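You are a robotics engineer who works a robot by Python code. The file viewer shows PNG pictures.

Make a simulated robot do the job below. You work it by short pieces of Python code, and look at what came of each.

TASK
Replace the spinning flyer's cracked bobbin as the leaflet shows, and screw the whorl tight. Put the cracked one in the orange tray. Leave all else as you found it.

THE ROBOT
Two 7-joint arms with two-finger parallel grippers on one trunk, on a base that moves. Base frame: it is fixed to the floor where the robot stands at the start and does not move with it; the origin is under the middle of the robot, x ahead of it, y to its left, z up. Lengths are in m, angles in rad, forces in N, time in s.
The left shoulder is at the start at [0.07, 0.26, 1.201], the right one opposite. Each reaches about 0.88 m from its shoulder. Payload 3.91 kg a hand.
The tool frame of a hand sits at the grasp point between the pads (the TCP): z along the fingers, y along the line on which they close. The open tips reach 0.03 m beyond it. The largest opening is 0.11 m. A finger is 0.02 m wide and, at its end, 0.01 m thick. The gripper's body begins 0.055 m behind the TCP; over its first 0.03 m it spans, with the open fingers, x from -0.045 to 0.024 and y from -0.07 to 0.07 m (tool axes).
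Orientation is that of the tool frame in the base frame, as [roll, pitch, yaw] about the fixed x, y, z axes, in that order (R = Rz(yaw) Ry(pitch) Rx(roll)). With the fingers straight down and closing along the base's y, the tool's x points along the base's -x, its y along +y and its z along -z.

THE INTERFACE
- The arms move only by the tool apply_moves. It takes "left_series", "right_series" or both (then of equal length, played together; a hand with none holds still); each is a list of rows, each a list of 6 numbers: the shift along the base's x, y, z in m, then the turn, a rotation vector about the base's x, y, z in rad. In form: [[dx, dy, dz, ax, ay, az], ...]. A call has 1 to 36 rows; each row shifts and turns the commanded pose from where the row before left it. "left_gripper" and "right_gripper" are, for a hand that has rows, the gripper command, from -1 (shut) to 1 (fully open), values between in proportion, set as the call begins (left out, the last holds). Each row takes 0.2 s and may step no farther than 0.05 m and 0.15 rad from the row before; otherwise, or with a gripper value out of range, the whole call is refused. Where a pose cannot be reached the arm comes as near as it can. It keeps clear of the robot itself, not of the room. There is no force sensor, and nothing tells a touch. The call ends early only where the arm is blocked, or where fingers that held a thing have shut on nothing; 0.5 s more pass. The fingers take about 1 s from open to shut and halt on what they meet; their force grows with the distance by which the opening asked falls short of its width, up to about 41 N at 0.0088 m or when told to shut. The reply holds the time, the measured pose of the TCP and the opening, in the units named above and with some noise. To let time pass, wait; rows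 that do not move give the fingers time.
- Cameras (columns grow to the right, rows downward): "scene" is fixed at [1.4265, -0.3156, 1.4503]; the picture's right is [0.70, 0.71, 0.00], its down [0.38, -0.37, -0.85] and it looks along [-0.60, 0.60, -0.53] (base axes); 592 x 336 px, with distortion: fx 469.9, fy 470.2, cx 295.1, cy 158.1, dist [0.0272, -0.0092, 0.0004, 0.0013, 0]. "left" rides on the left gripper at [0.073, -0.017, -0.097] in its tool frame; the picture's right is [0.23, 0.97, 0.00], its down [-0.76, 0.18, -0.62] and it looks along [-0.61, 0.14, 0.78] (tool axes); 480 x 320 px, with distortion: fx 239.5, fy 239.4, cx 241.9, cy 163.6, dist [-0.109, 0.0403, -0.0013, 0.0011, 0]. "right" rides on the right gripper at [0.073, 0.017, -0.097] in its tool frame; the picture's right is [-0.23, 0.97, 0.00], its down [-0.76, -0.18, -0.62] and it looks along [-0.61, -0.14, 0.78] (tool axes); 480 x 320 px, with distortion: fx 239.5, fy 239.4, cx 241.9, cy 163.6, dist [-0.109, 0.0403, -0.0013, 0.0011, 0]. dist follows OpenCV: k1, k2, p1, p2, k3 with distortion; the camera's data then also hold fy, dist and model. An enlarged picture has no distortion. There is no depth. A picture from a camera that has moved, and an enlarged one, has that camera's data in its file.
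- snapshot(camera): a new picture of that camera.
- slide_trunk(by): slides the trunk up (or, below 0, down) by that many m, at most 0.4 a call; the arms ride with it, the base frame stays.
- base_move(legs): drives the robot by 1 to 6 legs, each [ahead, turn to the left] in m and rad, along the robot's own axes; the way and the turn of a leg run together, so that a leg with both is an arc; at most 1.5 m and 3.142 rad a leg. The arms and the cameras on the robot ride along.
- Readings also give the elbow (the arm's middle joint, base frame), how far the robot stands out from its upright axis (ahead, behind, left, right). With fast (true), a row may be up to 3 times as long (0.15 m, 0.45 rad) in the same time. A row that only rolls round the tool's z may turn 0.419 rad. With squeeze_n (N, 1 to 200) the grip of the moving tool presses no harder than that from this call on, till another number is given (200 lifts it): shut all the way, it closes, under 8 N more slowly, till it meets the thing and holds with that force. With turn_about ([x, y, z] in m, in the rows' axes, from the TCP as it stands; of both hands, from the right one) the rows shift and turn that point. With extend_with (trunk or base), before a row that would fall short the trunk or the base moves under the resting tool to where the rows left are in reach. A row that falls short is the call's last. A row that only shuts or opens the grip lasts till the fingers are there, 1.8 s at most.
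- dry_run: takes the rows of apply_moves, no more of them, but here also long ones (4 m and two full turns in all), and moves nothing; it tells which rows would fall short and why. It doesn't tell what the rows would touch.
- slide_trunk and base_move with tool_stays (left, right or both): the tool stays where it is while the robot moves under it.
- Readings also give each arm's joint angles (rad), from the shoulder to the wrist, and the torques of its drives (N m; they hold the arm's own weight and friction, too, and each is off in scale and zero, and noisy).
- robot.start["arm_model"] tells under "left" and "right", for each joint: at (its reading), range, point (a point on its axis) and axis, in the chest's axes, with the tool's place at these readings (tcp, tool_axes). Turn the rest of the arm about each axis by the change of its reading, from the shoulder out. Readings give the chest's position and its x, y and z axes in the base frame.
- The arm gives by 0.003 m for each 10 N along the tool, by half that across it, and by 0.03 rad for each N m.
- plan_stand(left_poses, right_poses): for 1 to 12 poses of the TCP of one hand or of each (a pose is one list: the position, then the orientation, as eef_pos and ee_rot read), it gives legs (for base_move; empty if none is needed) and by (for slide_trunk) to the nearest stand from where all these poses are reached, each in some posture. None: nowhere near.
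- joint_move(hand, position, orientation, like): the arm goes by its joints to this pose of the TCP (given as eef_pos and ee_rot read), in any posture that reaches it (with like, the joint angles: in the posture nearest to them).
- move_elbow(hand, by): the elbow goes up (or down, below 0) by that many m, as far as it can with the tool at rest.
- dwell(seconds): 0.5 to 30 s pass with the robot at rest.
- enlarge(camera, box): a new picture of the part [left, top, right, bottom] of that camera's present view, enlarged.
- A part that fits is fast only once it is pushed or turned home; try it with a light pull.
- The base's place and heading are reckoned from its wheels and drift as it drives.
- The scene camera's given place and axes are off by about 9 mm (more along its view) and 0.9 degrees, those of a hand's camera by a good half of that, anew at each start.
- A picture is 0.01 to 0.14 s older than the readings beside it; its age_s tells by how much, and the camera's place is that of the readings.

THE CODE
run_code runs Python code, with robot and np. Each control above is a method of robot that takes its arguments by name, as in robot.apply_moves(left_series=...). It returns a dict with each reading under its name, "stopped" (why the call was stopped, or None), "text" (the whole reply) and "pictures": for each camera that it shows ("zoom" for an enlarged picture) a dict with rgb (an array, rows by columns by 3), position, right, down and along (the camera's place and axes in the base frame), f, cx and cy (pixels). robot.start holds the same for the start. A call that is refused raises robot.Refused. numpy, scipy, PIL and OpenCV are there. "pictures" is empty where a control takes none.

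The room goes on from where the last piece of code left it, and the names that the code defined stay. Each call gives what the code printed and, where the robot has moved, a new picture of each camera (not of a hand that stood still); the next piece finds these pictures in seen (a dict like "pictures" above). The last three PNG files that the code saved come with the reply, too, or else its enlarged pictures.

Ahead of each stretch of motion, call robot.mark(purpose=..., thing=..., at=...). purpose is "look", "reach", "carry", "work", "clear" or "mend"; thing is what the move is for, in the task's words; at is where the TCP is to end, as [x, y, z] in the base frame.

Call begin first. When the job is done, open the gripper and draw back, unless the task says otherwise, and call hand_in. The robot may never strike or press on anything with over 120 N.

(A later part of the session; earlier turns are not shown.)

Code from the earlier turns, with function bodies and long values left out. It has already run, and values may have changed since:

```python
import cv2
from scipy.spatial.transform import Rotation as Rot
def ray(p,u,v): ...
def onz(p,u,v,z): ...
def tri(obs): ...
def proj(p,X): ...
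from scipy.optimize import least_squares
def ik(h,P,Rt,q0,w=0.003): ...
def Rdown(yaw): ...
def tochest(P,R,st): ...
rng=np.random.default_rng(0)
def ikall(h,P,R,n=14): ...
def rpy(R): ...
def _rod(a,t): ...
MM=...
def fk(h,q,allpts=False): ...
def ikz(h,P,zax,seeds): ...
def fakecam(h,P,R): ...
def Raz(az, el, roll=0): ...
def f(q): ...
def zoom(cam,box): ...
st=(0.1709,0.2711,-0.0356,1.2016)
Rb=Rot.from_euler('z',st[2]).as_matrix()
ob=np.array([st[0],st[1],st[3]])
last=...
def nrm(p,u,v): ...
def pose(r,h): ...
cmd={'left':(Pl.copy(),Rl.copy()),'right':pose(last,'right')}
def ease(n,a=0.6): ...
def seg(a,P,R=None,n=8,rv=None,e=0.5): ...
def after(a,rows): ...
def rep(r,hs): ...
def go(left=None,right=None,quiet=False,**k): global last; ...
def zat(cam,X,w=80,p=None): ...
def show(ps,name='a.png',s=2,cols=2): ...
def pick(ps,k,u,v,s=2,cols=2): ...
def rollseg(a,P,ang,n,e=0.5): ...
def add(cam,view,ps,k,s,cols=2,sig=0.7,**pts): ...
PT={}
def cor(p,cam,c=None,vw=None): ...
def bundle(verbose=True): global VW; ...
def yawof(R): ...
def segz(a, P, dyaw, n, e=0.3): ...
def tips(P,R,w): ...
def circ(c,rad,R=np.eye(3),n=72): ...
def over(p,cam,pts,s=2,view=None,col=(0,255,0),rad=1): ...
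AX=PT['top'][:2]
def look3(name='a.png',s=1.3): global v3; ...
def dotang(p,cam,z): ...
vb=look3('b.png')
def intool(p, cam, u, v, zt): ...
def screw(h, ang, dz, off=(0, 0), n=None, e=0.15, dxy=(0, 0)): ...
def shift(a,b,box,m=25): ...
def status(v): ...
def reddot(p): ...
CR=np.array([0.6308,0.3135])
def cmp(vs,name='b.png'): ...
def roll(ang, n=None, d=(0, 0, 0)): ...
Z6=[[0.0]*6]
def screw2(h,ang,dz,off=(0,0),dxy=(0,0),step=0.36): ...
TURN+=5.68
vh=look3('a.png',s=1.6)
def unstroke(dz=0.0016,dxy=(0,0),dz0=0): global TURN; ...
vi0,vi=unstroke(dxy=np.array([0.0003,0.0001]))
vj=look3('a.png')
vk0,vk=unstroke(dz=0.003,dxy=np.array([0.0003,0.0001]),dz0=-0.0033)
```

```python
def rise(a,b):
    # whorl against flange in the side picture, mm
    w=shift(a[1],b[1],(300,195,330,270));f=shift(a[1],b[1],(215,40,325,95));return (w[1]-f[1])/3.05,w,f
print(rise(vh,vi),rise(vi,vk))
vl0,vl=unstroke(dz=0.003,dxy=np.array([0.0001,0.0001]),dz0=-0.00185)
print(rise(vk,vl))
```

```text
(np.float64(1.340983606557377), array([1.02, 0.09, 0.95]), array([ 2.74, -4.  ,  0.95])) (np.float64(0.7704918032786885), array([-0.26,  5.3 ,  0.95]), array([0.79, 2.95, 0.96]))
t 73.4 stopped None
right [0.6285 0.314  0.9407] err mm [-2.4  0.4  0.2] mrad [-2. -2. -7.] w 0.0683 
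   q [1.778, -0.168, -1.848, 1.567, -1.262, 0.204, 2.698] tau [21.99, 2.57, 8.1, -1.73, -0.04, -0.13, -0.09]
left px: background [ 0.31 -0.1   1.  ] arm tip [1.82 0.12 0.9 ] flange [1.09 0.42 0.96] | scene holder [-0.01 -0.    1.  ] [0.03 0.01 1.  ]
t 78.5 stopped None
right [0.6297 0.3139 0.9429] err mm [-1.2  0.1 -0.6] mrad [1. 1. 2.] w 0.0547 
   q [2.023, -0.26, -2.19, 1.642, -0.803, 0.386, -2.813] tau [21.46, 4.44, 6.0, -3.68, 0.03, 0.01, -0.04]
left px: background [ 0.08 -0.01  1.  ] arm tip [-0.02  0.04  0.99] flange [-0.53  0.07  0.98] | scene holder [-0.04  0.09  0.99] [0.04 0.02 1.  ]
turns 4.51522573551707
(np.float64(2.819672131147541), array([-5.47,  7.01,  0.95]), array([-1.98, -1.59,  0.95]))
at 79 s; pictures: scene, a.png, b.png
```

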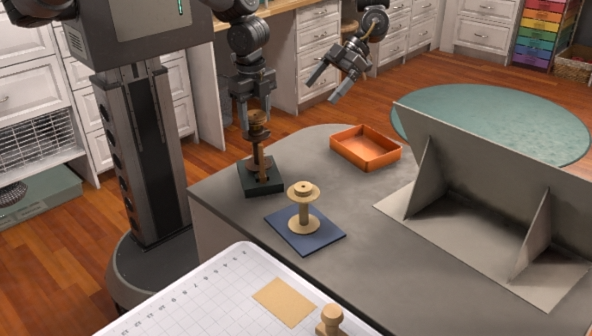

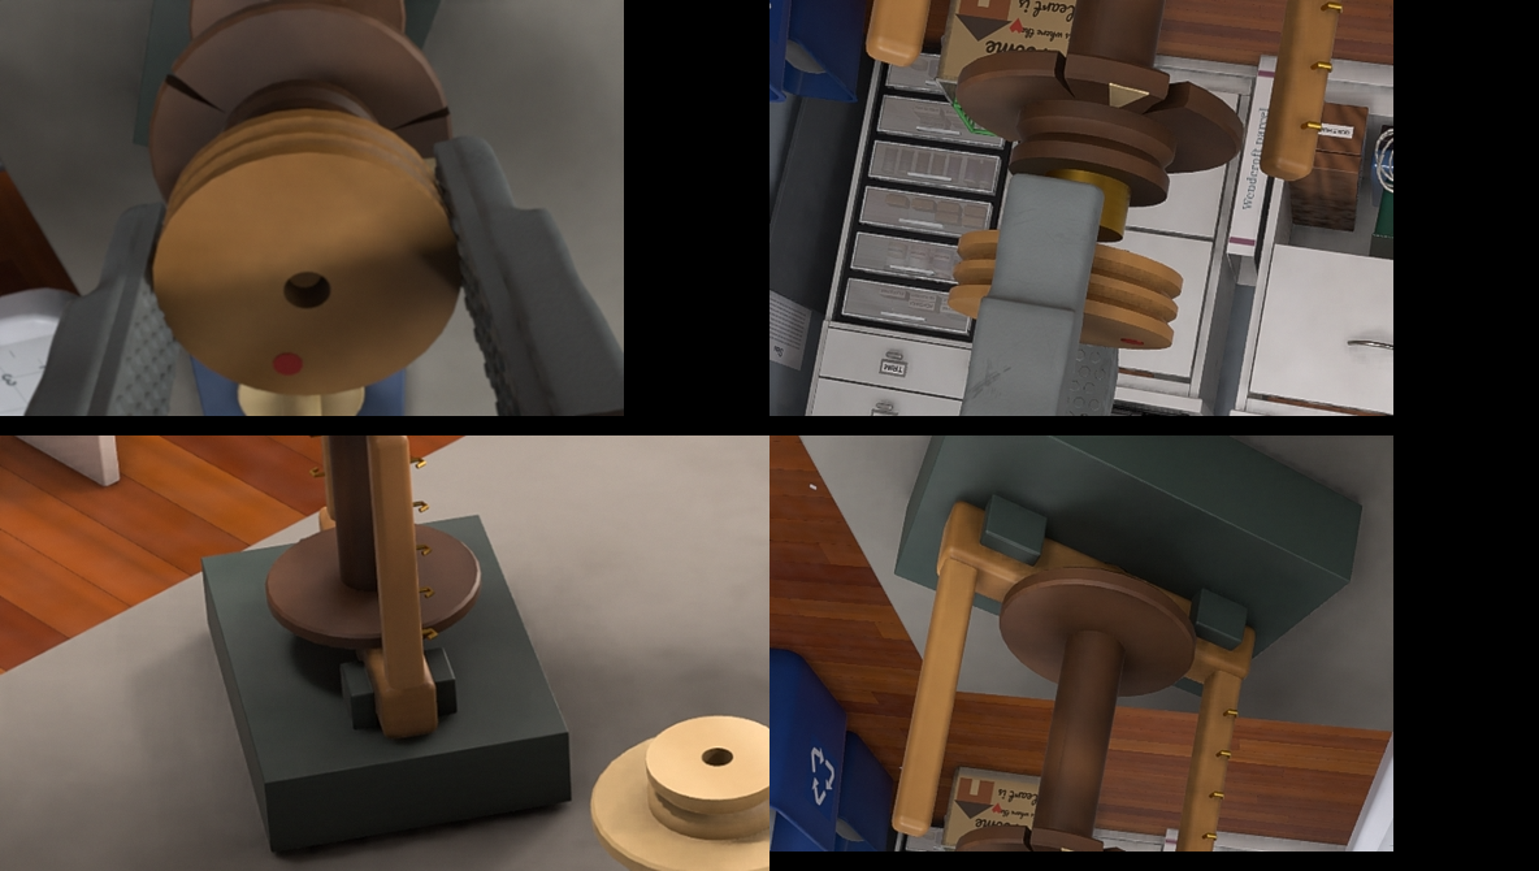

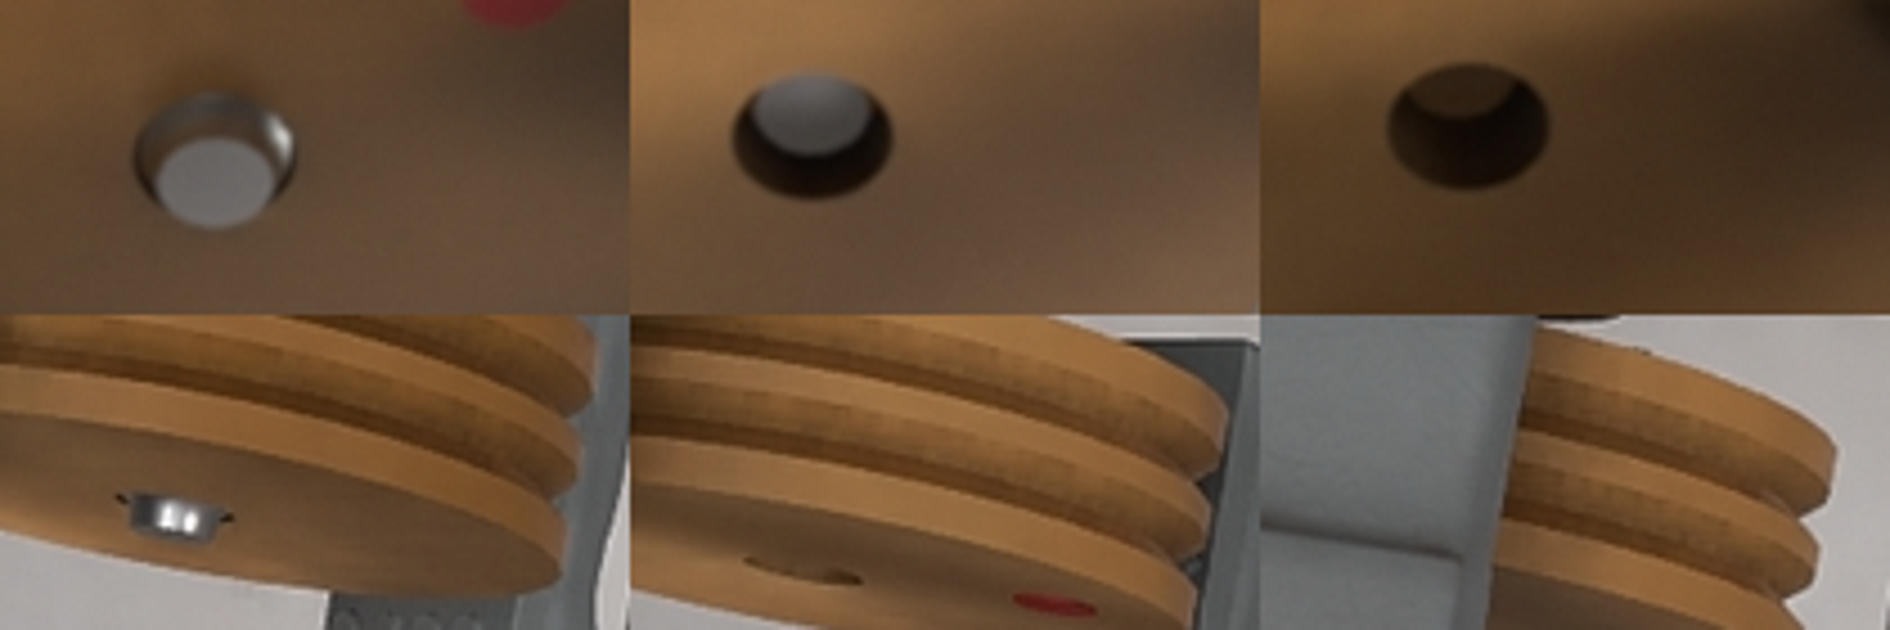

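```python
cmd_free=(cmd['right'][0].copy(),cmd['right'][1].copy());r_free=last;print(cmd_free[0])
vS_free=zoom('scene',[205,100,305,156])
freeR=np.array([(2,2),(478,2),(478,205),(400,192),(350,150),(305,100),(200,100),(165,150),(130,225),(60,235),(2,280)],np.float32)
rgR=MM['right']['rg'];qc=np.array(last['right_joint angles']);T=PT['top']
def world(h,q):
    p,R,pts=fk(h,q,True);return Rb@p+ob,Rb@R,(Rb@pts.T).T+ob
def f(q):
    P,R,pts=world('right',q);c=fakecam('right',P,R);c.pop('dist');c['f']=228
    d=c['position']-T;mg=np.minimum(q-rgR[:,0],rgR[:,1]-q);hd=np.hypot(*d[:2])
    ins=np.array([cv2.pointPolygonTest(freeR,tuple(map(float,proj(c,T+[0,0,z]))),True) for z in (-0.05,0,0.06)])
    el=np.arctan2(d[2],hd);az=np.arctan2(d[1],d[0])
    return np.r_[np.maximum(0,38-ins)*0.05,3*max(0,el-ELM),3*max(0,abs(az+2.25)-0.5),np.maximum(0,0.17-mg)*5,0.1*(q-qc),20*max(0,0.9-P[2]),20*max(0,0.17-np.hypot(*(P-T)[:2])),5*max(0,hd-0.28),20*max(0,P[1]-0.17)]
for ELM in (0.0,0.2,0.4):
  for k in range(4):
    s=least_squares(f,np.clip(qc+rng.normal(0,0.35,7),rgR[:,0]+.01,rgR[:,1]-.01),bounds=(rgR[:,0],rgR[:,1]),diff_step=1e-3,max_nfev=80)
    P,R,pts=world('right',s.x);c=fakecam('right',P,R);d=c['position']-T
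    print(ELM,round(s.cost,3),s.x.round(2),P,Rot.from_matrix(R@cmd_free[1].T).as_rotvec().round(2),proj(c,T).round(),d.round(3))
```

```text
[0.6309 0.3138 0.9435]
0.0 6.66 [ 2.03 -0.09 -2.08  1.78 -1.12  0.44 -2.98] [0.6174 0.2176 0.9796] [-0.18  0.06  0.05] [408. 122.] [-0.079 -0.063  0.145]
0.0 0.043 [ 0.6   0.97 -1.52  2.11  0.25  0.27 -1.08] [0.5438 0.1488 0.8998] [-0.64 -2.12  2.14] [219.  37.] [-0.047 -0.281 -0.035]
0.0 1.251 [ 1.58  1.09 -1.98  1.64 -0.58  0.74 -1.23] [ 0.6599 -0.0653  0.9198] [ 0.28  1.23 -2.46] [90. 41.] [ 0.104 -0.449  0.058]
0.0 0.047 [ 1.42  0.92 -2.19  2.3   0.   -0.13 -0.33] [0.5307 0.1457 0.8997] [ 0.03 -1.43  2.42] [106.  66.] [-0.049 -0.278 -0.012]
0.2 0.052 [ 1.11  0.92 -1.92  1.81  0.59  0.64 -2.84] [0.6498 0.1001 0.9726] [ 1.76  0.41 -0.62] [161.  80.] [-0.046 -0.308  0.08 ]
0.2 12.259 [ 1.72 -0.24 -2.27  1.3  -1.06  0.5  -2.79] [0.6647 0.2464 0.8509] [-0.19  0.14 -0.4 ] [451.  31.] [-0.006 -0.006  0.018]
0.2 0.097 [ 1.23  0.93 -1.81  1.88 -0.55  0.83  0.04] [0.5204 0.0857 0.8951] [ 1.11 -1.23  2.14] [44. 92.] [-0.038 -0.319 -0.077]
0.2 3.864 [ 2.09  0.03 -2.06  1.96 -0.92  0.47 -2.61] [0.5775 0.2168 0.9967] [-0.04  0.15 -0.22] [395. 126.] [-0.103 -0.06   0.171]
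0.4 1.535 [ 1.73  0.38 -2.54  1.54 -1.45  0.11 -1.71] [ 0.6323 -0.2005  0.8694] [-0.77 -0.49 -1.84] [433. 130.] [ 0.067 -0.41  -0.045]
0.4 2.988 [ 2.01  0.08 -2.33  1.59 -0.6   0.88 -2.89] [0.6444 0.2032 0.9811] [ 0.17  0.46 -0.18] [374.  63.] [-0.003 -0.102  0.171]
0.4 3.371 [ 2.39 -0.36 -2.23  1.87 -0.9   0.76 -2.53] [0.564  0.2217 1.0403] [-0.45  0.01 -0.21] [438. 119.] [-0.127 -0.018  0.185]
0.4 31.545 [ 1.56 -0.07 -2.07  1.2  -0.85  0.55 -2.82] [0.6738 0.3082 0.8403] [ 0.24  0.39 -0.5 ] [21. 18.] [0.025 0.011 0.029]
at 79 s; pictures: 167_zoom.png
```

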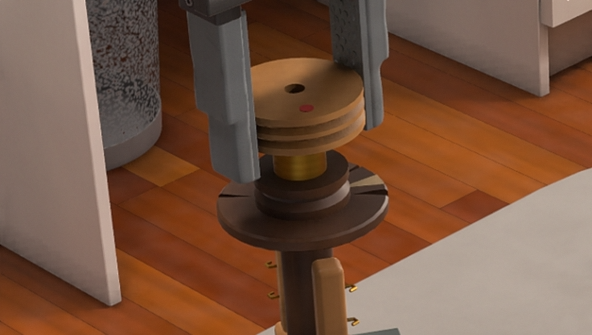

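```python
for P,rv in [((0.60,0.13,0.94),(1.1,0,-0.0)),((0.59,0.14,0.94),(1.2,-0.1,-0.1)),((0.58,0.14,0.94),(1.15,-0.2,-0.1)),((0.60,0.13,0.95),(1.3,0,-0.1)),((0.56,0.15,0.93),(1.1,-0.3,-0.1))]:
    R=Rot.from_rotvec(rv).as_matrix()@cmd_free[1];c=fakecam('right',P,R);q,e=ik('right',*tochest(P,R,st),qc)
    print(P,rv,q.round(2),round(e,4),[proj(c,T+[0,0,z]).round().tolist() for z in (-0.15,-0.04,0,0.12)],proj(c,PT['hole']).round(),(c['position']-T).round(3),world('right',q)[2][3].round(2))
```

```text
(0.6, 0.13, 0.94) (1.1, 0, -0.0) [ 1.95  0.54 -2.57  1.98  0.25  0.34 -3.  ] 0.1162 [[207.0, 82.0], [280.0, 77.0], [314.0, 75.0], [447.0, 68.0]] [271. 218.] [-0.101 -0.261  0.069] [ 0.54 -0.18  1.3 ]
(0.59, 0.14, 0.94) (1.2, -0.1, -0.1) [ 0.66  0.56 -0.37  2.51 -1.47 -0.17 -3.  ] 0.1135 [[183.0, 79.0], [260.0, 70.0], [294.0, 67.0], [423.0, 57.0]] [261. 206.] [-0.123 -0.247  0.059] [ 0.45 -0.19  0.96]
(0.58, 0.14, 0.94) (1.15, -0.2, -0.1) [ 0.72  0.57 -0.47  2.51 -1.47 -0.26 -3.  ] 0.1046 [[187.0, 67.0], [265.0, 65.0], [300.0, 65.0], [428.0, 67.0]] [257. 195.] [-0.14  -0.239  0.056] [ 0.46 -0.19  0.97]
(0.6, 0.13, 0.95) (1.3, 0, -0.1) [ 1.68  0.63 -2.57  1.73  0.66  0.62 -3.  ] 0.1029 [[169.0, 92.0], [241.0, 75.0], [273.0, 68.0], [390.0, 45.0]] [257. 213.] [-0.105 -0.266  0.067] [ 0.54 -0.21  1.21]
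(0.56, 0.15, 0.93) (1.1, -0.3, -0.1) [ 0.77  0.54 -0.62  2.51 -1.47 -0.42 -3.  ] 0.0998 [[195.0, 66.0], [276.0, 74.0], [311.0, 78.0], [437.0, 94.0]] [257. 192.] [-0.167 -0.222  0.042] [ 0.47 -0.18  0.98]
at 79 s; pictures: none, as the robot has not moved
```

```python
def f(q,tu,ELM):
    P,R,pts=world('right',q);c=fakecam('right',P,R)
    d=c['position']-T;mg=np.minimum(q-rgR[:,0],rgR[:,1]-q);hd=np.hypot(*d[:2])
    want=c['along']+(tu[0]-242)/230*c['right']+(tu[1]-164)/230*c['down'];want/=np.linalg.norm(want)
    el=np.arctan2(d[2],hd);az=np.arctan2(d[1],d[0])
    return np.r_[5*(want+d/np.linalg.norm(d)),3*max(0,el-ELM),3*max(0,abs(az+2.25)-0.5),np.maximum(0,0.17-mg)*5,0.1*(q-qc),20*max(0,0.88-P[2]),10*(hd-0.28)]
for ELM in (0.1,0.3):
  for tu in [(245,55),(370,90),(130,90)]:
    s=least_squares(f,qc,bounds=(rgR[:,0],rgR[:,1]),args=(tu,ELM),max_nfev=200)
    P,R,pts=world('right',s.x);c=fakecam('right',P,R);d=c['position']-T
    print(ELM,tu,round(s.cost,3),s.x.round(2),P,Rot.from_matrix(R@cmd_free[1].T).as_rotvec().round(2),[proj(c,T+[0,0,z]).round().tolist() for z in (-0.15,-0.04,0,0.12)],d.round(3),pts[3].round(2),pts[5].round(2))
```

```text
0.1 (245, 55) 0.019 [ 1.07  0.82 -1.95  1.71  0.44  0.72 -2.83] [0.6227 0.1379 0.9043] [ 1.58  0.61 -0.63] [[188.0, 155.0], [227.0, 84.0], [245.0, 52.0], [315.0, -70.0]] [-0.05  -0.275  0.029] [ 0.46 -0.26  1.06] [ 0.61 -0.05  0.89]
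0.1 (370, 90) 0.015 [ 1.23  0.72 -2.09  1.64  0.16  1.06 -2.83] [0.5672 0.1385 0.891 ] [ 1.25  0.98 -0.4 ] [[296.0, 187.0], [347.0, 121.0], [371.0, 89.0], [485.0, -58.0]] [-0.05  -0.275  0.029] [ 0.5  -0.23  1.09] [ 0.64 -0.04  0.89]
0.1 (130, 90) 0.027 [ 0.8   0.76 -1.7   1.67  0.78  0.65 -2.83] [0.6577 0.1306 0.9438] [ 2.03  0.39 -0.68] [[75.0, 205.0], [113.0, 122.0], [129.0, 89.0], [185.0, -17.0]] [-0.049 -0.275  0.029] [ 0.43 -0.24  0.99] [ 0.6  -0.03  0.86]
0.3 (245, 55) 0.015 [ 1.36  0.9  -2.1   1.89  0.27  0.56 -2.83] [0.6226 0.125  0.9439] [ 1.39  0.53 -0.65] [[192.0, 139.0], [228.0, 80.0], [245.0, 52.0], [320.0, -65.0]] [-0.049 -0.275  0.087] [ 0.47 -0.28  1.13] [ 0.62 -0.06  0.97]
0.3 (370, 90) 0.011 [ 1.49  0.78 -2.19  1.8  -0.02  0.92 -2.83] [0.5698 0.1215 0.9291] [ 1.05  0.88 -0.44] [[299.0, 169.0], [347.0, 116.0], [371.0, 89.0], [502.0, -53.0]] [-0.05  -0.275  0.087] [ 0.51 -0.25  1.16] [ 0.65 -0.05  0.97]
0.3 (130, 90) 0.023 [ 1.11  0.88 -1.97  1.89  0.7   0.41 -2.83] [0.6565 0.1244 0.9787] [ 1.83  0.35 -0.78] [[89.0, 190.0], [116.0, 120.0], [129.0, 89.0], [180.0, -22.0]] [-0.049 -0.275  0.087] [ 0.45 -0.27  1.07] [ 0.59 -0.05  0.94]
at 79 s; pictures: none, as the robot has not moved
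```

```python
qc2=qc.copy();qc2[6]=-2.6
def f2(q): return np.r_[f(q,(245,62),0.25),2*(q[6]+2.6)]
s=least_squares(f2,qc,bounds=(rgR[:,0],rgR[:,1]),max_nfev=200);PRp,RRp,_=world('right',s.x);print(s.x,PRp)
def path(a,way,R=None,n=12,t0=0.0,t1=1.0,e=0.6,rv=None):
    # Bezier through control points, with the turn spread over [t0,t1]
    from math import comb
    C=[a[0]]+[np.array(w,float) for w in way];k=len(C)-1;ts=ease(n,e)
    Ps=np.array([sum(comb(k,i)*t**i*(1-t)**(k-i)*C[i] for i in range(k+1)) for t in ts])
    if rv is None: rv=np.zeros(3) if R is None else Rot.from_matrix(R@a[1].T).as_rotvec()
    u=np.clip((np.arange(n+1)/n-t0)/(t1-t0),0,1);u=0.6*u+0.4*(3*u**2-2*u**3)
    rows=np.c_[np.diff(Ps,axis=0),np.outer(np.diff(u),rv)]
    print('max step',np.linalg.norm(rows[:,:3],axis=1).max().round(4),np.linalg.norm(rows[:,3:],axis=1).max().round(3))
    return rows.tolist()
robot.mark(purpose='carry',thing='whorl',at=PRp.tolist())
r=go(right=seg(cmd['right'],cmd['right'][0]+[0.0003,0,0.009],n=4))
vm=look3('a.png');status(vm)
P0=cmd['right'][0]
rr=seg(cmd['right'],P0+[0,0,0.012],n=2,e=0);a=after(cmd['right'],rr)
rr+=path(a,[P0+[0,0,0.07],[0.625,0.2,1.0],PRp],RRp,n=16,t0=0.1)
print(robot.dry_run(right_series=rr)['text'])
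```

```text
[ 1.2327  0.8907 -2.0793  1.889   0.4007  0.5483 -2.6019] [0.6094 0.1314 0.9301]
t 79.7 stopped None
right [0.6291 0.3134 0.9519] err mm [-2.1 -0.4 -0.6] mrad [ 1. -2. -2.] w 0.0547 
   q [2.042, -0.255, -2.178, 1.648, -0.81, 0.401, -2.81] tau [21.28, 5.18, 5.91, -3.64, -0.06, 0.02, -0.1]
left px: background [ 0.07 -0.02  1.  ] arm tip [ 0.12 -0.1   0.99] flange [-0.12 -0.02  0.99] | scene holder [-0.04  0.09  0.99] [0.04 0.03 1.  ]
max step 0.0224 0.154
every row is in reach
at 80 s; pictures: scene, right, a.png
```

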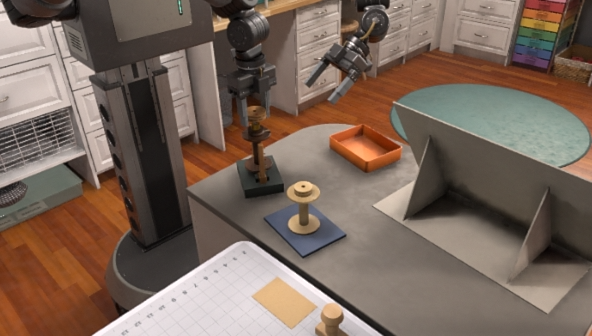

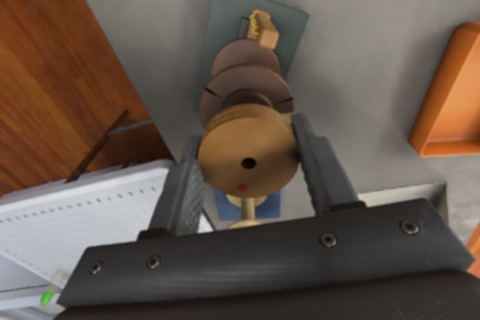

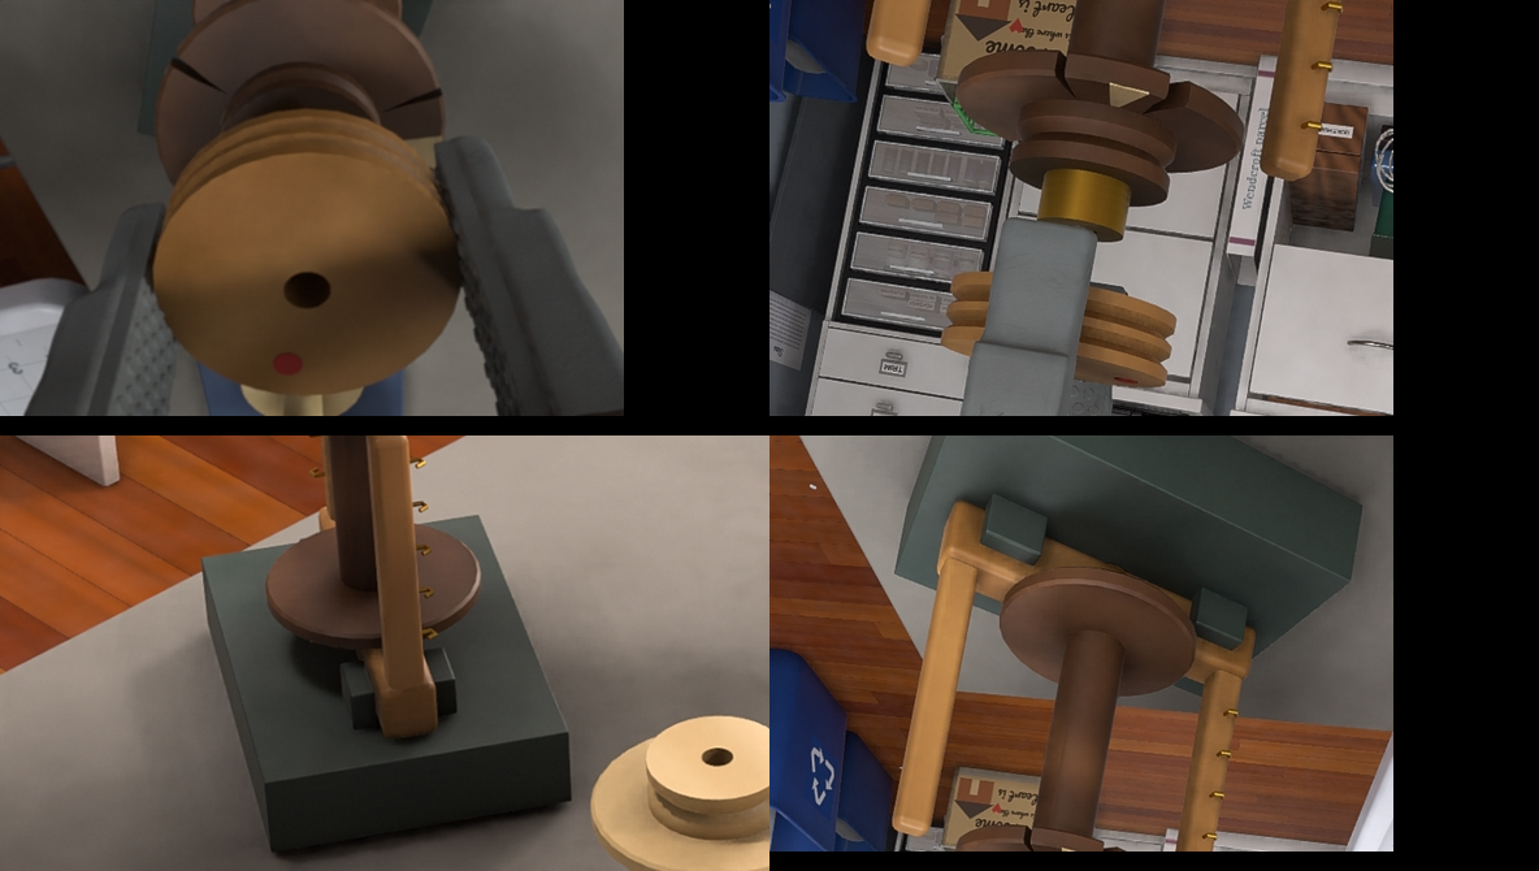

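```python
vS_free2=zoom('scene',[205,100,305,156]);r_free2=last;cmd_free2=(cmd['right'][0].copy(),cmd['right'][1].copy())
rr=[[0,0,0.007,0,0,0],[0,0,0.014,0,0,0]];a=after(cmd['right'],rr)
rr+=path(a,[P0+[0,0,0.10],[0.62,0.2,1.02],PRp],RRp,n=17,t0=0.06)
def clear(h,rows,w,X):
    a=cmd[h];o=[]
    for k in range(len(rows)):
        P,R=after(a,rows[:k+1]);ps=np.array([P+R@[sx*0.01,sy*(w/2+t),0.032] for sx in (-1,1) for sy in (-1,1) for t in (0,0.01)])
        o.append(np.r_[P,np.min(ps[:,2]),np.linalg.norm(ps-X,axis=1).min()])
    return np.array(o)
c=clear('right',rr,0.055,T);print(c[::2])
assert c[2:,4].min()>0.03
r=go(right=rr)
zL5=zoom('left',[190,92,280,152]);zR5=zat('right',T-[0,0,0.02],90);zR5b=zat('right',[*AX,0.79],150);zS6=zoom('scene',[205,105,305,161])
pf=[zL5,zR5,zR5b];show(pf)
```

```text
max step 0.0222 0.139
[[0.6312 0.3138 0.9595 0.9275 0.028 ]
 [0.6311 0.3135 0.9797 0.9477 0.0325]
 [0.6308 0.3102 0.9949 0.9577 0.0392]
 [0.6296 0.2986 1.0103 0.9678 0.0507]
 [0.6271 0.2744 1.0182 0.9719 0.0658]
 [0.6232 0.2387 1.0123 0.9651 0.079 ]
 [0.6186 0.1997 0.9933 0.9484 0.095 ]
 [0.6145 0.1669 0.9685 0.9286 0.1171]
 [0.6114 0.1446 0.9461 0.9126 0.1378]
 [0.6094 0.1314 0.9301 0.9025 0.1527]]
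t 84.1 stopped None
right [0.6071 0.1316 0.93  ] err mm [-2.3  0.2 -0.1] mrad [-6.  3.  1.] w 0.0547 
   q [1.127, 0.929, -1.894, 1.908, 0.25, 0.548, -2.648] tau [17.3, 3.51, 7.95, 2.85, 1.77, 0.39, -0.05]
at 84 s; pictures: scene, right, a.png
```

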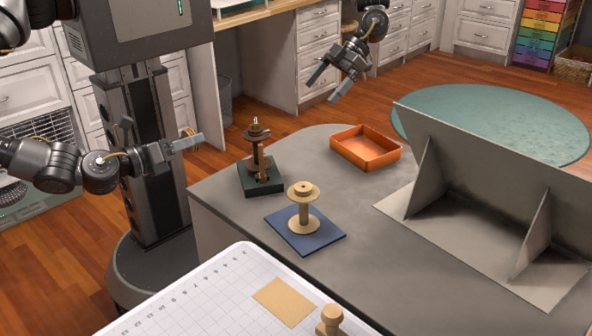

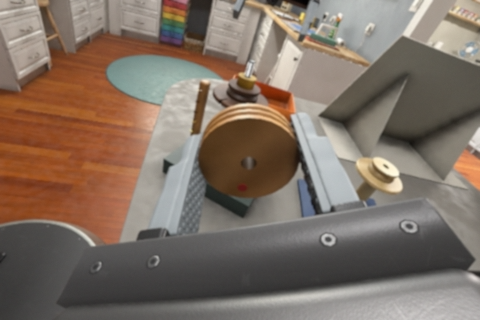

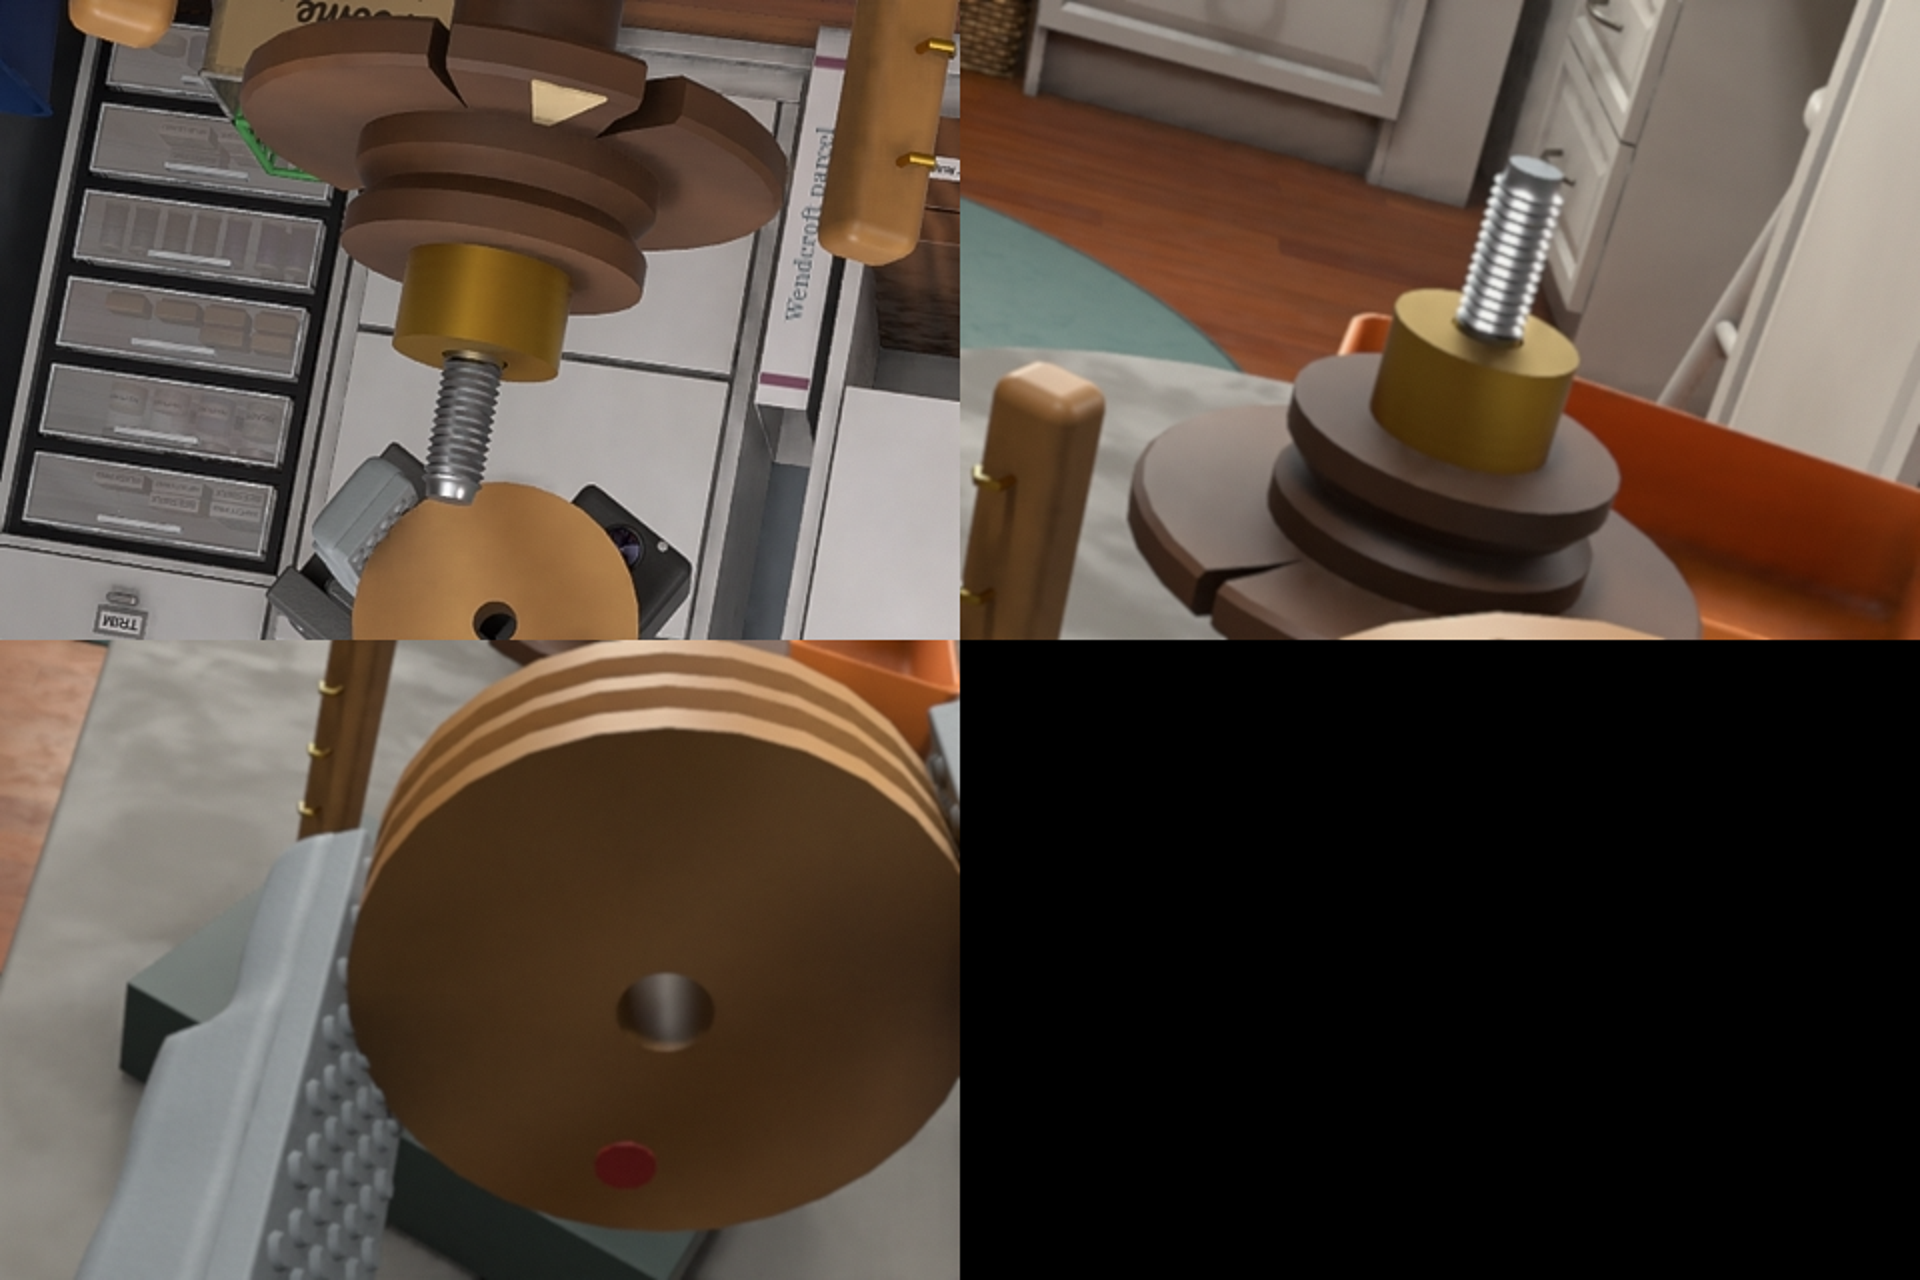

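```python
zR5n=zoom('right',[338,145,422,201]);R5=seen['right']
PSI=-1.45
rl=path(cmd['left'],[[0.66,0.42,1.03],[AX[0]+0.0005,AX[1]+0.0005,0.985]],Rdown(PSI),n=11,t1=0.9)
print(clear('left',rl,0.06,T))
a=after(cmd['left'],rl);rows=list(rl)
for P in [(*AX,0.935),(*AX,0.99),(0.66,0.46,0.95),(0.66,0.46,0.78),(0.66,0.46,0.98),(*AX,0.99),(*AX,0.92),(*AX,1.08),(0.74,0.63,1.0),(0.74,0.63,0.88),(0.74,0.63,0.98),(0.844,0.262,0.96),(0.844,0.262,0.877),(0.844,0.262,0.96),(0.75,0.28,1.08),(*AX,1.08)]:
    rows.append(np.r_[np.array(P)-a[0],0,0,0].tolist());a=(np.array(P),a[1])
d=robot.dry_run(left_series=rows);print({k:v for k,v in d.items() if k!='pictures'})
q=np.array(last['left_joint angles'])
for P in [(*AX,0.985),(*AX,0.92),(*AX,1.08),(0.66,0.46,0.78),(0.74,0.63,0.88),(0.78,0.5,0.96),(0.82,0.38,0.96),(0.844,0.262,0.96),(0.844,0.262,0.877)]:
    q,e=ik('left',*tochest(P,Rdown(PSI),st),q);print(P,q.round(2),round(e,4),world('left',q)[2][3].round(2))
```

```text
max step 0.0267 0.112
[[0.6782 0.5019 0.9752 0.9449 0.1707]
 [0.6755 0.49   0.9819 0.9501 0.1598]
 [0.6716 0.4736 0.9897 0.9564 0.1454]
 [0.6666 0.4529 0.997  0.9627 0.1275]
 [0.6606 0.4287 1.0023 0.9673 0.1071]
 [0.6539 0.4029 1.0043 0.9692 0.0857]
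 [0.6472 0.3777 1.0028 0.9681 0.0656]
 [0.641  0.3551 0.9987 0.9648 0.0493]
 [0.6359 0.3367 0.9936 0.9607 0.0394]
 [0.632  0.323  0.9888 0.9568 0.0363]
 [0.6293 0.3135 0.985  0.953  0.0379]]
{'stopped': None, 'text': 'left hand would fall short: row 23, 24, 25 (row 23: joint 3 at its end (1 is at the shoulder); short by 0.009 m and 0.0 rad; another posture of the arm reaches the last pose; with extend_with the robot looks for a place from which the rows are in reach)', 'left hand would fall short': 'row 23, 24, 25 (row 23: joint 3 at its end (1 is at the shoulder); short by 0.009 m and 0.0 rad; another posture of the arm reaches the last pose; with extend_with the robot looks for a place from which the rows are in reach)'}
(np.float64(0.6287768219916312), np.float64(0.31297912869804223), 0.985) [ 2.09  0.07 -2.14  1.93 -0.91  0.31  1.98] 0.0 [0.59 0.52 1.38]
(np.float64(0.6287768219916312), np.float64(0.31297912869804223), 0.92) [ 1.96  0.03 -2.2   1.9  -0.87  0.18  1.96] 0.0 [0.61 0.5  1.33]
(np.float64(0.6287768219916312), np.float64(0.31297912869804223), 1.08) [ 2.27  0.11 -2.05  1.91 -0.97  0.53  1.95] 0.0 [0.55 0.53 1.43]
(0.66, 0.46, 0.78) [ 1.67  0.33 -2.4   1.78 -0.77 -0.06  1.54] 0.0 [0.62 0.62 1.21]
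(0.74, 0.63, 0.88) [ 1.89  0.64 -2.45  1.57 -0.89  0.25  1.07] 0.0 [0.56 0.73 1.28]
(0.78, 0.5, 0.96) [ 1.98  0.35 -2.35  1.48 -0.97  0.44  1.27] 0.0 [0.6  0.63 1.33]
(0.82, 0.38, 0.96) [ 1.9   0.03 -2.36  1.13 -0.97  0.61  1.32] 0.0 [0.61 0.51 1.3 ]
(0.844, 0.262, 0.96) [ 1.75 -0.36 -2.57  0.53 -1.01  0.96  1.26] 0.0036 [0.59 0.37 1.24]
(0.844, 0.262, 0.877) [ 1.58 -0.37 -2.57  0.44 -0.97  0.86  1.25] 0.008 [0.59 0.37 1.18]
at 84 s; pictures: scene, 184_zoom.png
```

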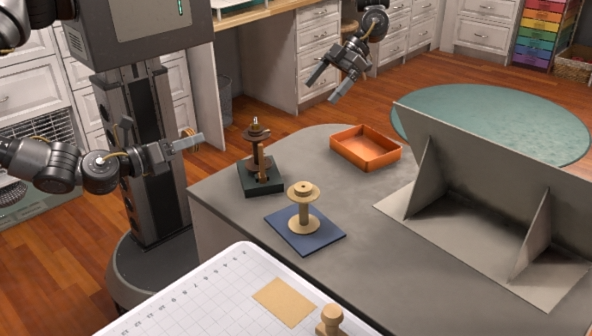

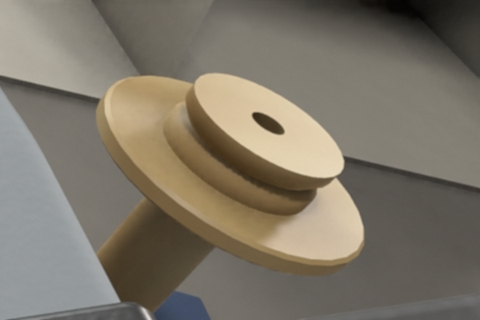

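```python
PSI=-1.1
for tl in (0.1,0.15,0.2):
    q=np.array([1.98,0.35,-2.35,1.48,-0.97,0.44,1.6])
    for P in [(0.844,0.262,0.96),(0.844,0.262,0.877)]:
        q,e=ik('left',*tochest(P,Raz(PSI,np.pi/2-tl),st),q);print(tl,P,q.round(2),round(e,4))
rl=path(cmd['left'],[[0.66,0.42,1.04],[AX[0]+0.0005,AX[1]+0.0005,0.985]],Rdown(PSI),n=11,t1=0.92)
robot.mark(purpose='reach',thing='spacer',at=[0.629,0.313,0.935])
r=go(left=rl,left_gripper=-0.2)
zL6=zat('left',T,120);zL6b=zoom('left',[160,0,320,107]);zL6n=zat('left',PT['hole'],100)
pg=[zL6,zL6b,zL6n,zR5n];show(pg)
```

```text
0.1 (0.844, 0.262, 0.96) [ 1.83 -0.24 -2.47  0.81 -0.8   0.8   1.81] 0.0001
0.1 (0.844, 0.262, 0.877) [ 1.66 -0.26 -2.53  0.71 -0.73  0.74  1.81] 0.0
0.15 (0.844, 0.262, 0.96) [ 1.83 -0.18 -2.38  0.87 -0.81  0.7   1.8 ] 0.0001
0.15 (0.844, 0.262, 0.877) [ 1.67 -0.21 -2.43  0.78 -0.75  0.64  1.78] 0.0
0.2 (0.844, 0.262, 0.96) [ 1.83 -0.13 -2.31  0.94 -0.81  0.62  1.79] 0.0001
0.2 (0.844, 0.262, 0.877) [ 1.67 -0.15 -2.35  0.85 -0.74  0.55  1.77] 0.0
max step 0.0267 0.131
t 87.4 stopped None
left [0.6293 0.3125 0.9835] err mm [ 0.  -1.  -1.5] mrad [-2.  3.  0.] w 0.0445 
   q [2.011, 0.11, -2.019, 1.922, -1.052, 0.281, 2.292] tau [19.29, 2.86, 4.24, -2.27, -0.12, 0.07, 0.32]
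at 87 s; pictures: scene, left, a.png
```

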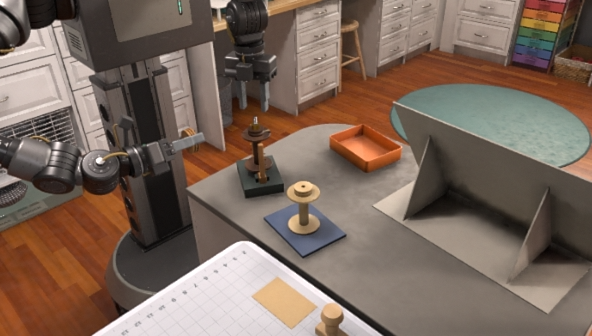

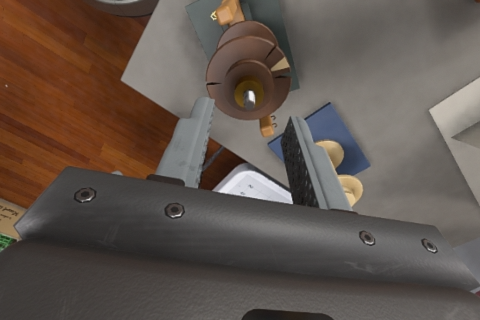

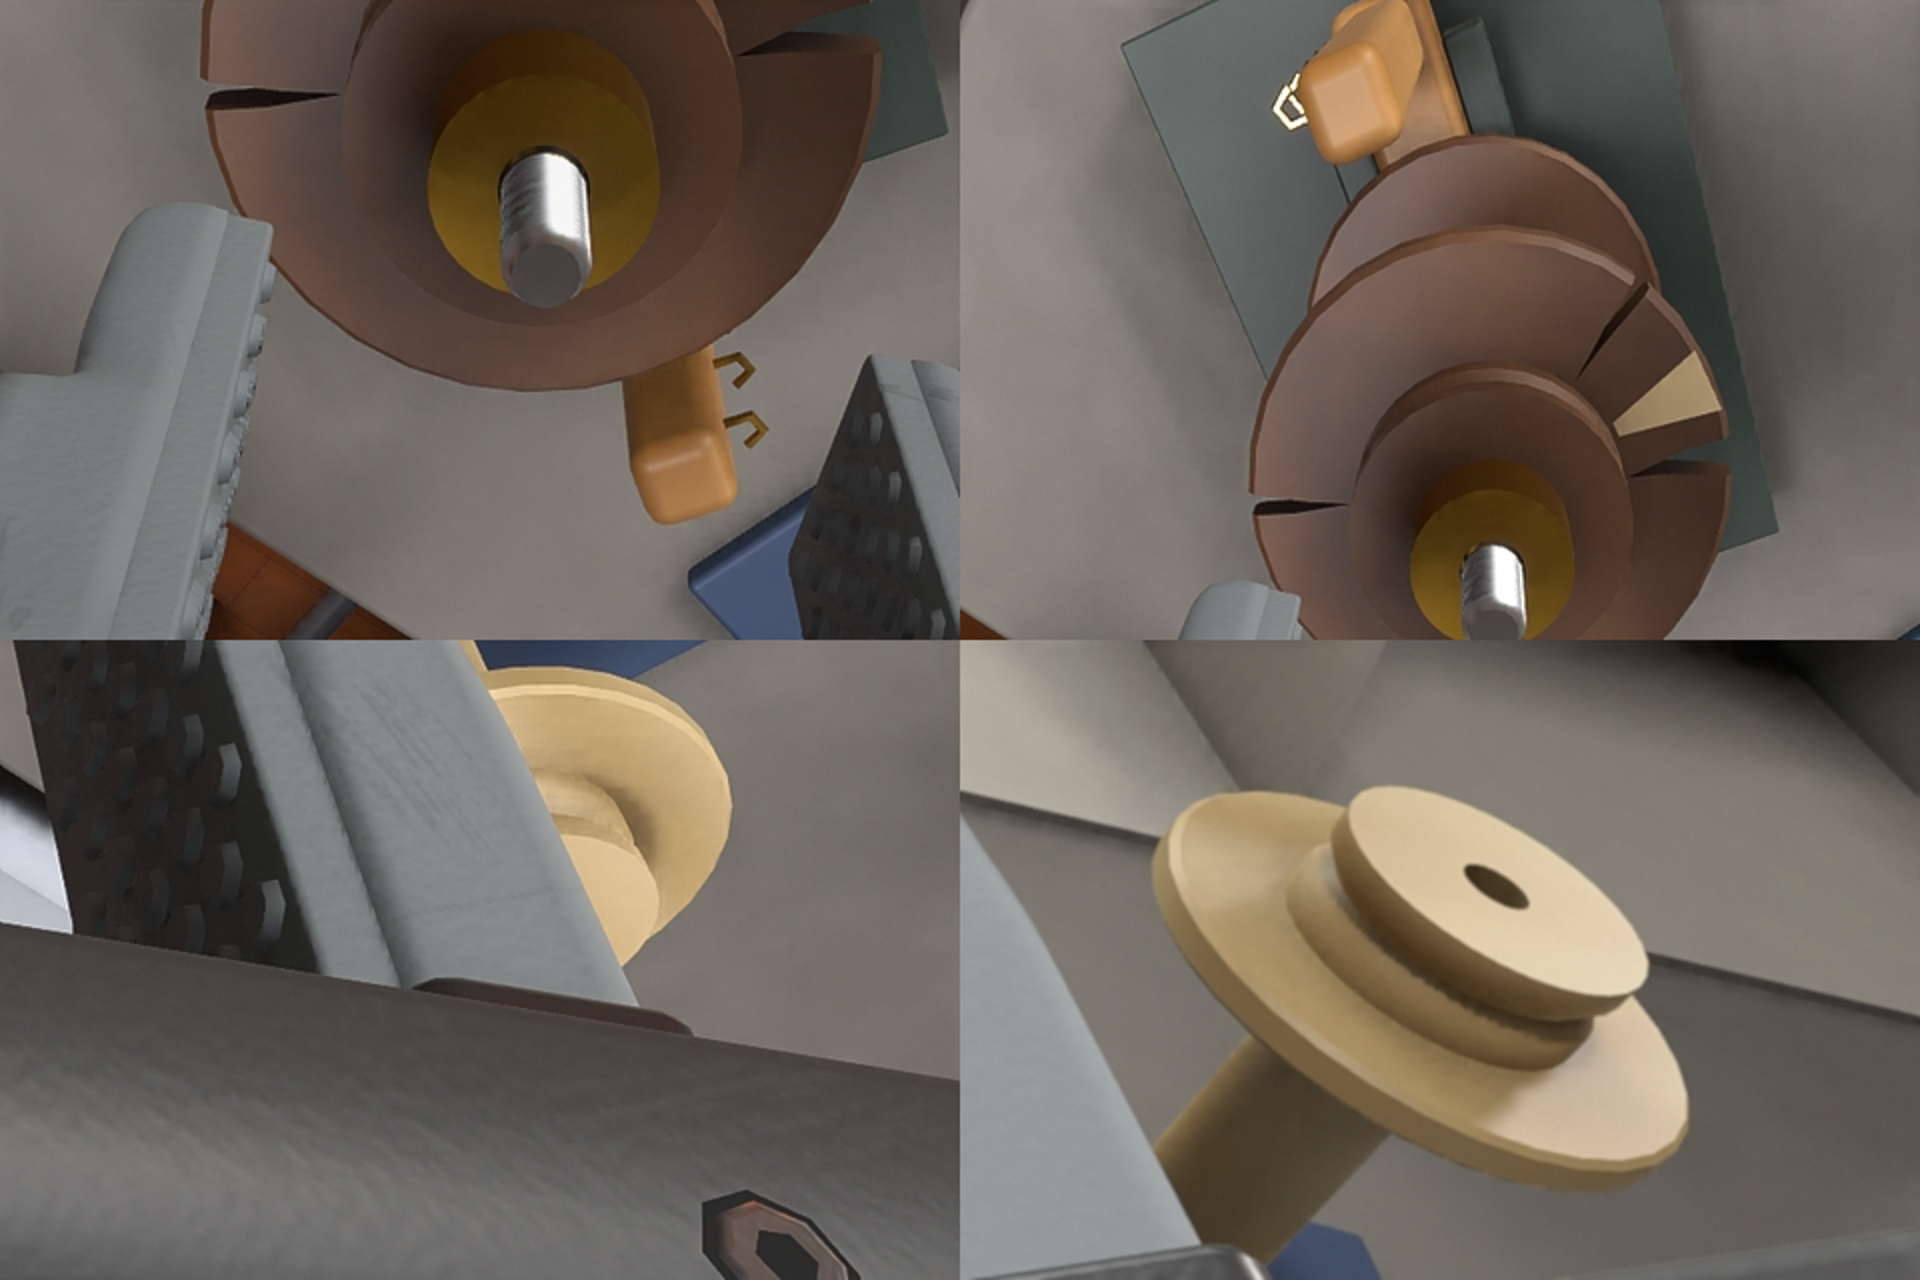

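```python
add('left','L6',pg,0,2,top=(545,275),C=(947,131),M1=(690,580));add('left','L6',pg,1,2,A=(1122,47),C=(1778,531))
add('right','R5',pf,1,2,top=(1536,167));add('right','R5',pf,2,2,A=(127,983));add('right','R5',pg,3,2,hole=(1496.5,886.5))
bundle(False)
zR6=zoom('right',[195,5,315,85]);zS7=zoom('scene',[205,85,305,141]);zL6c=zoom('left',[170,70,350,190])
P,R=pose(last,'left');w=last['left_grip_width'];T=PT['top'];AX=T[:2]
def tips(P,R,w,L=0.0318): return [P+R@[sx*0.01,sy*w/2,L] for sy in (-1,1) for sx in (-1,1)]
def tiplines(h='left'):
    P,R=pose(last,h);t=tips(P,R,last[h+'_grip_width']);return np.vstack([np.linspace(t[0],t[1],8),np.linspace(t[2],t[3],8)])
pts=np.vstack([circ(T,0.003,n=20),circ([*AX,T[2]-0.018],0.011),circ([*AX,T[2]-0.030],0.0195),circ([*AX,T[2]-0.030],0.011),circ([*AX,T[2]-0.044],0.0195),tiplines()])
show([over(zR6,'right',pts,view='R5'),over(zL6c,'left',pts,view='L6'),over(zL5,'left',pts,view='L3'),over(zS7,'scene',pts)[:640,:960]],s=1)
```

```text
chi2 54.092230822152096 dof 85
scene [  7.2   1.   -6.5  -2.2 -20.9  17.3] [2.1 2.2 5.1 1.8 1.8 1.6]
left [ -3.3   5.2  -0.4  -1.1 -11.1  -1.1] [0.7 0.8 1.4 2.  2.  1.5]
right [-2.4 -3.9 -6.7 -3.7 -8.3  4.5] [0.4 0.6 1.4 1.1 1.1 1.4]
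A [0.5438 0.3047 0.7745] [0.7 0.4 0.9]
B [0.5928 0.3907 0.7745] [0.5 0.6 0.9]
C [0.7139 0.322  0.7743] [0.5 0.4 0.9]
D [0.665  0.2357 0.7745] [0.5 0.6 0.9]
M1 [0.7566 0.2173 0.7515] [0.8 0.7 1. ]
M2 [0.9133 0.1902 0.7514] [1.4 0.9 1.1]
M3 [0.9327 0.3072 0.7514] [1.5 0.9 1.2]
hole [0.8451 0.2617 0.861 ] [0.9 0.5 0.7]
red [0.6124 0.3228 0.9321] [0.4 0.4 0.7]
top [0.6289 0.3134 0.9338] [0.4 0.3 0.6]
at 87 s; pictures: a.png
```

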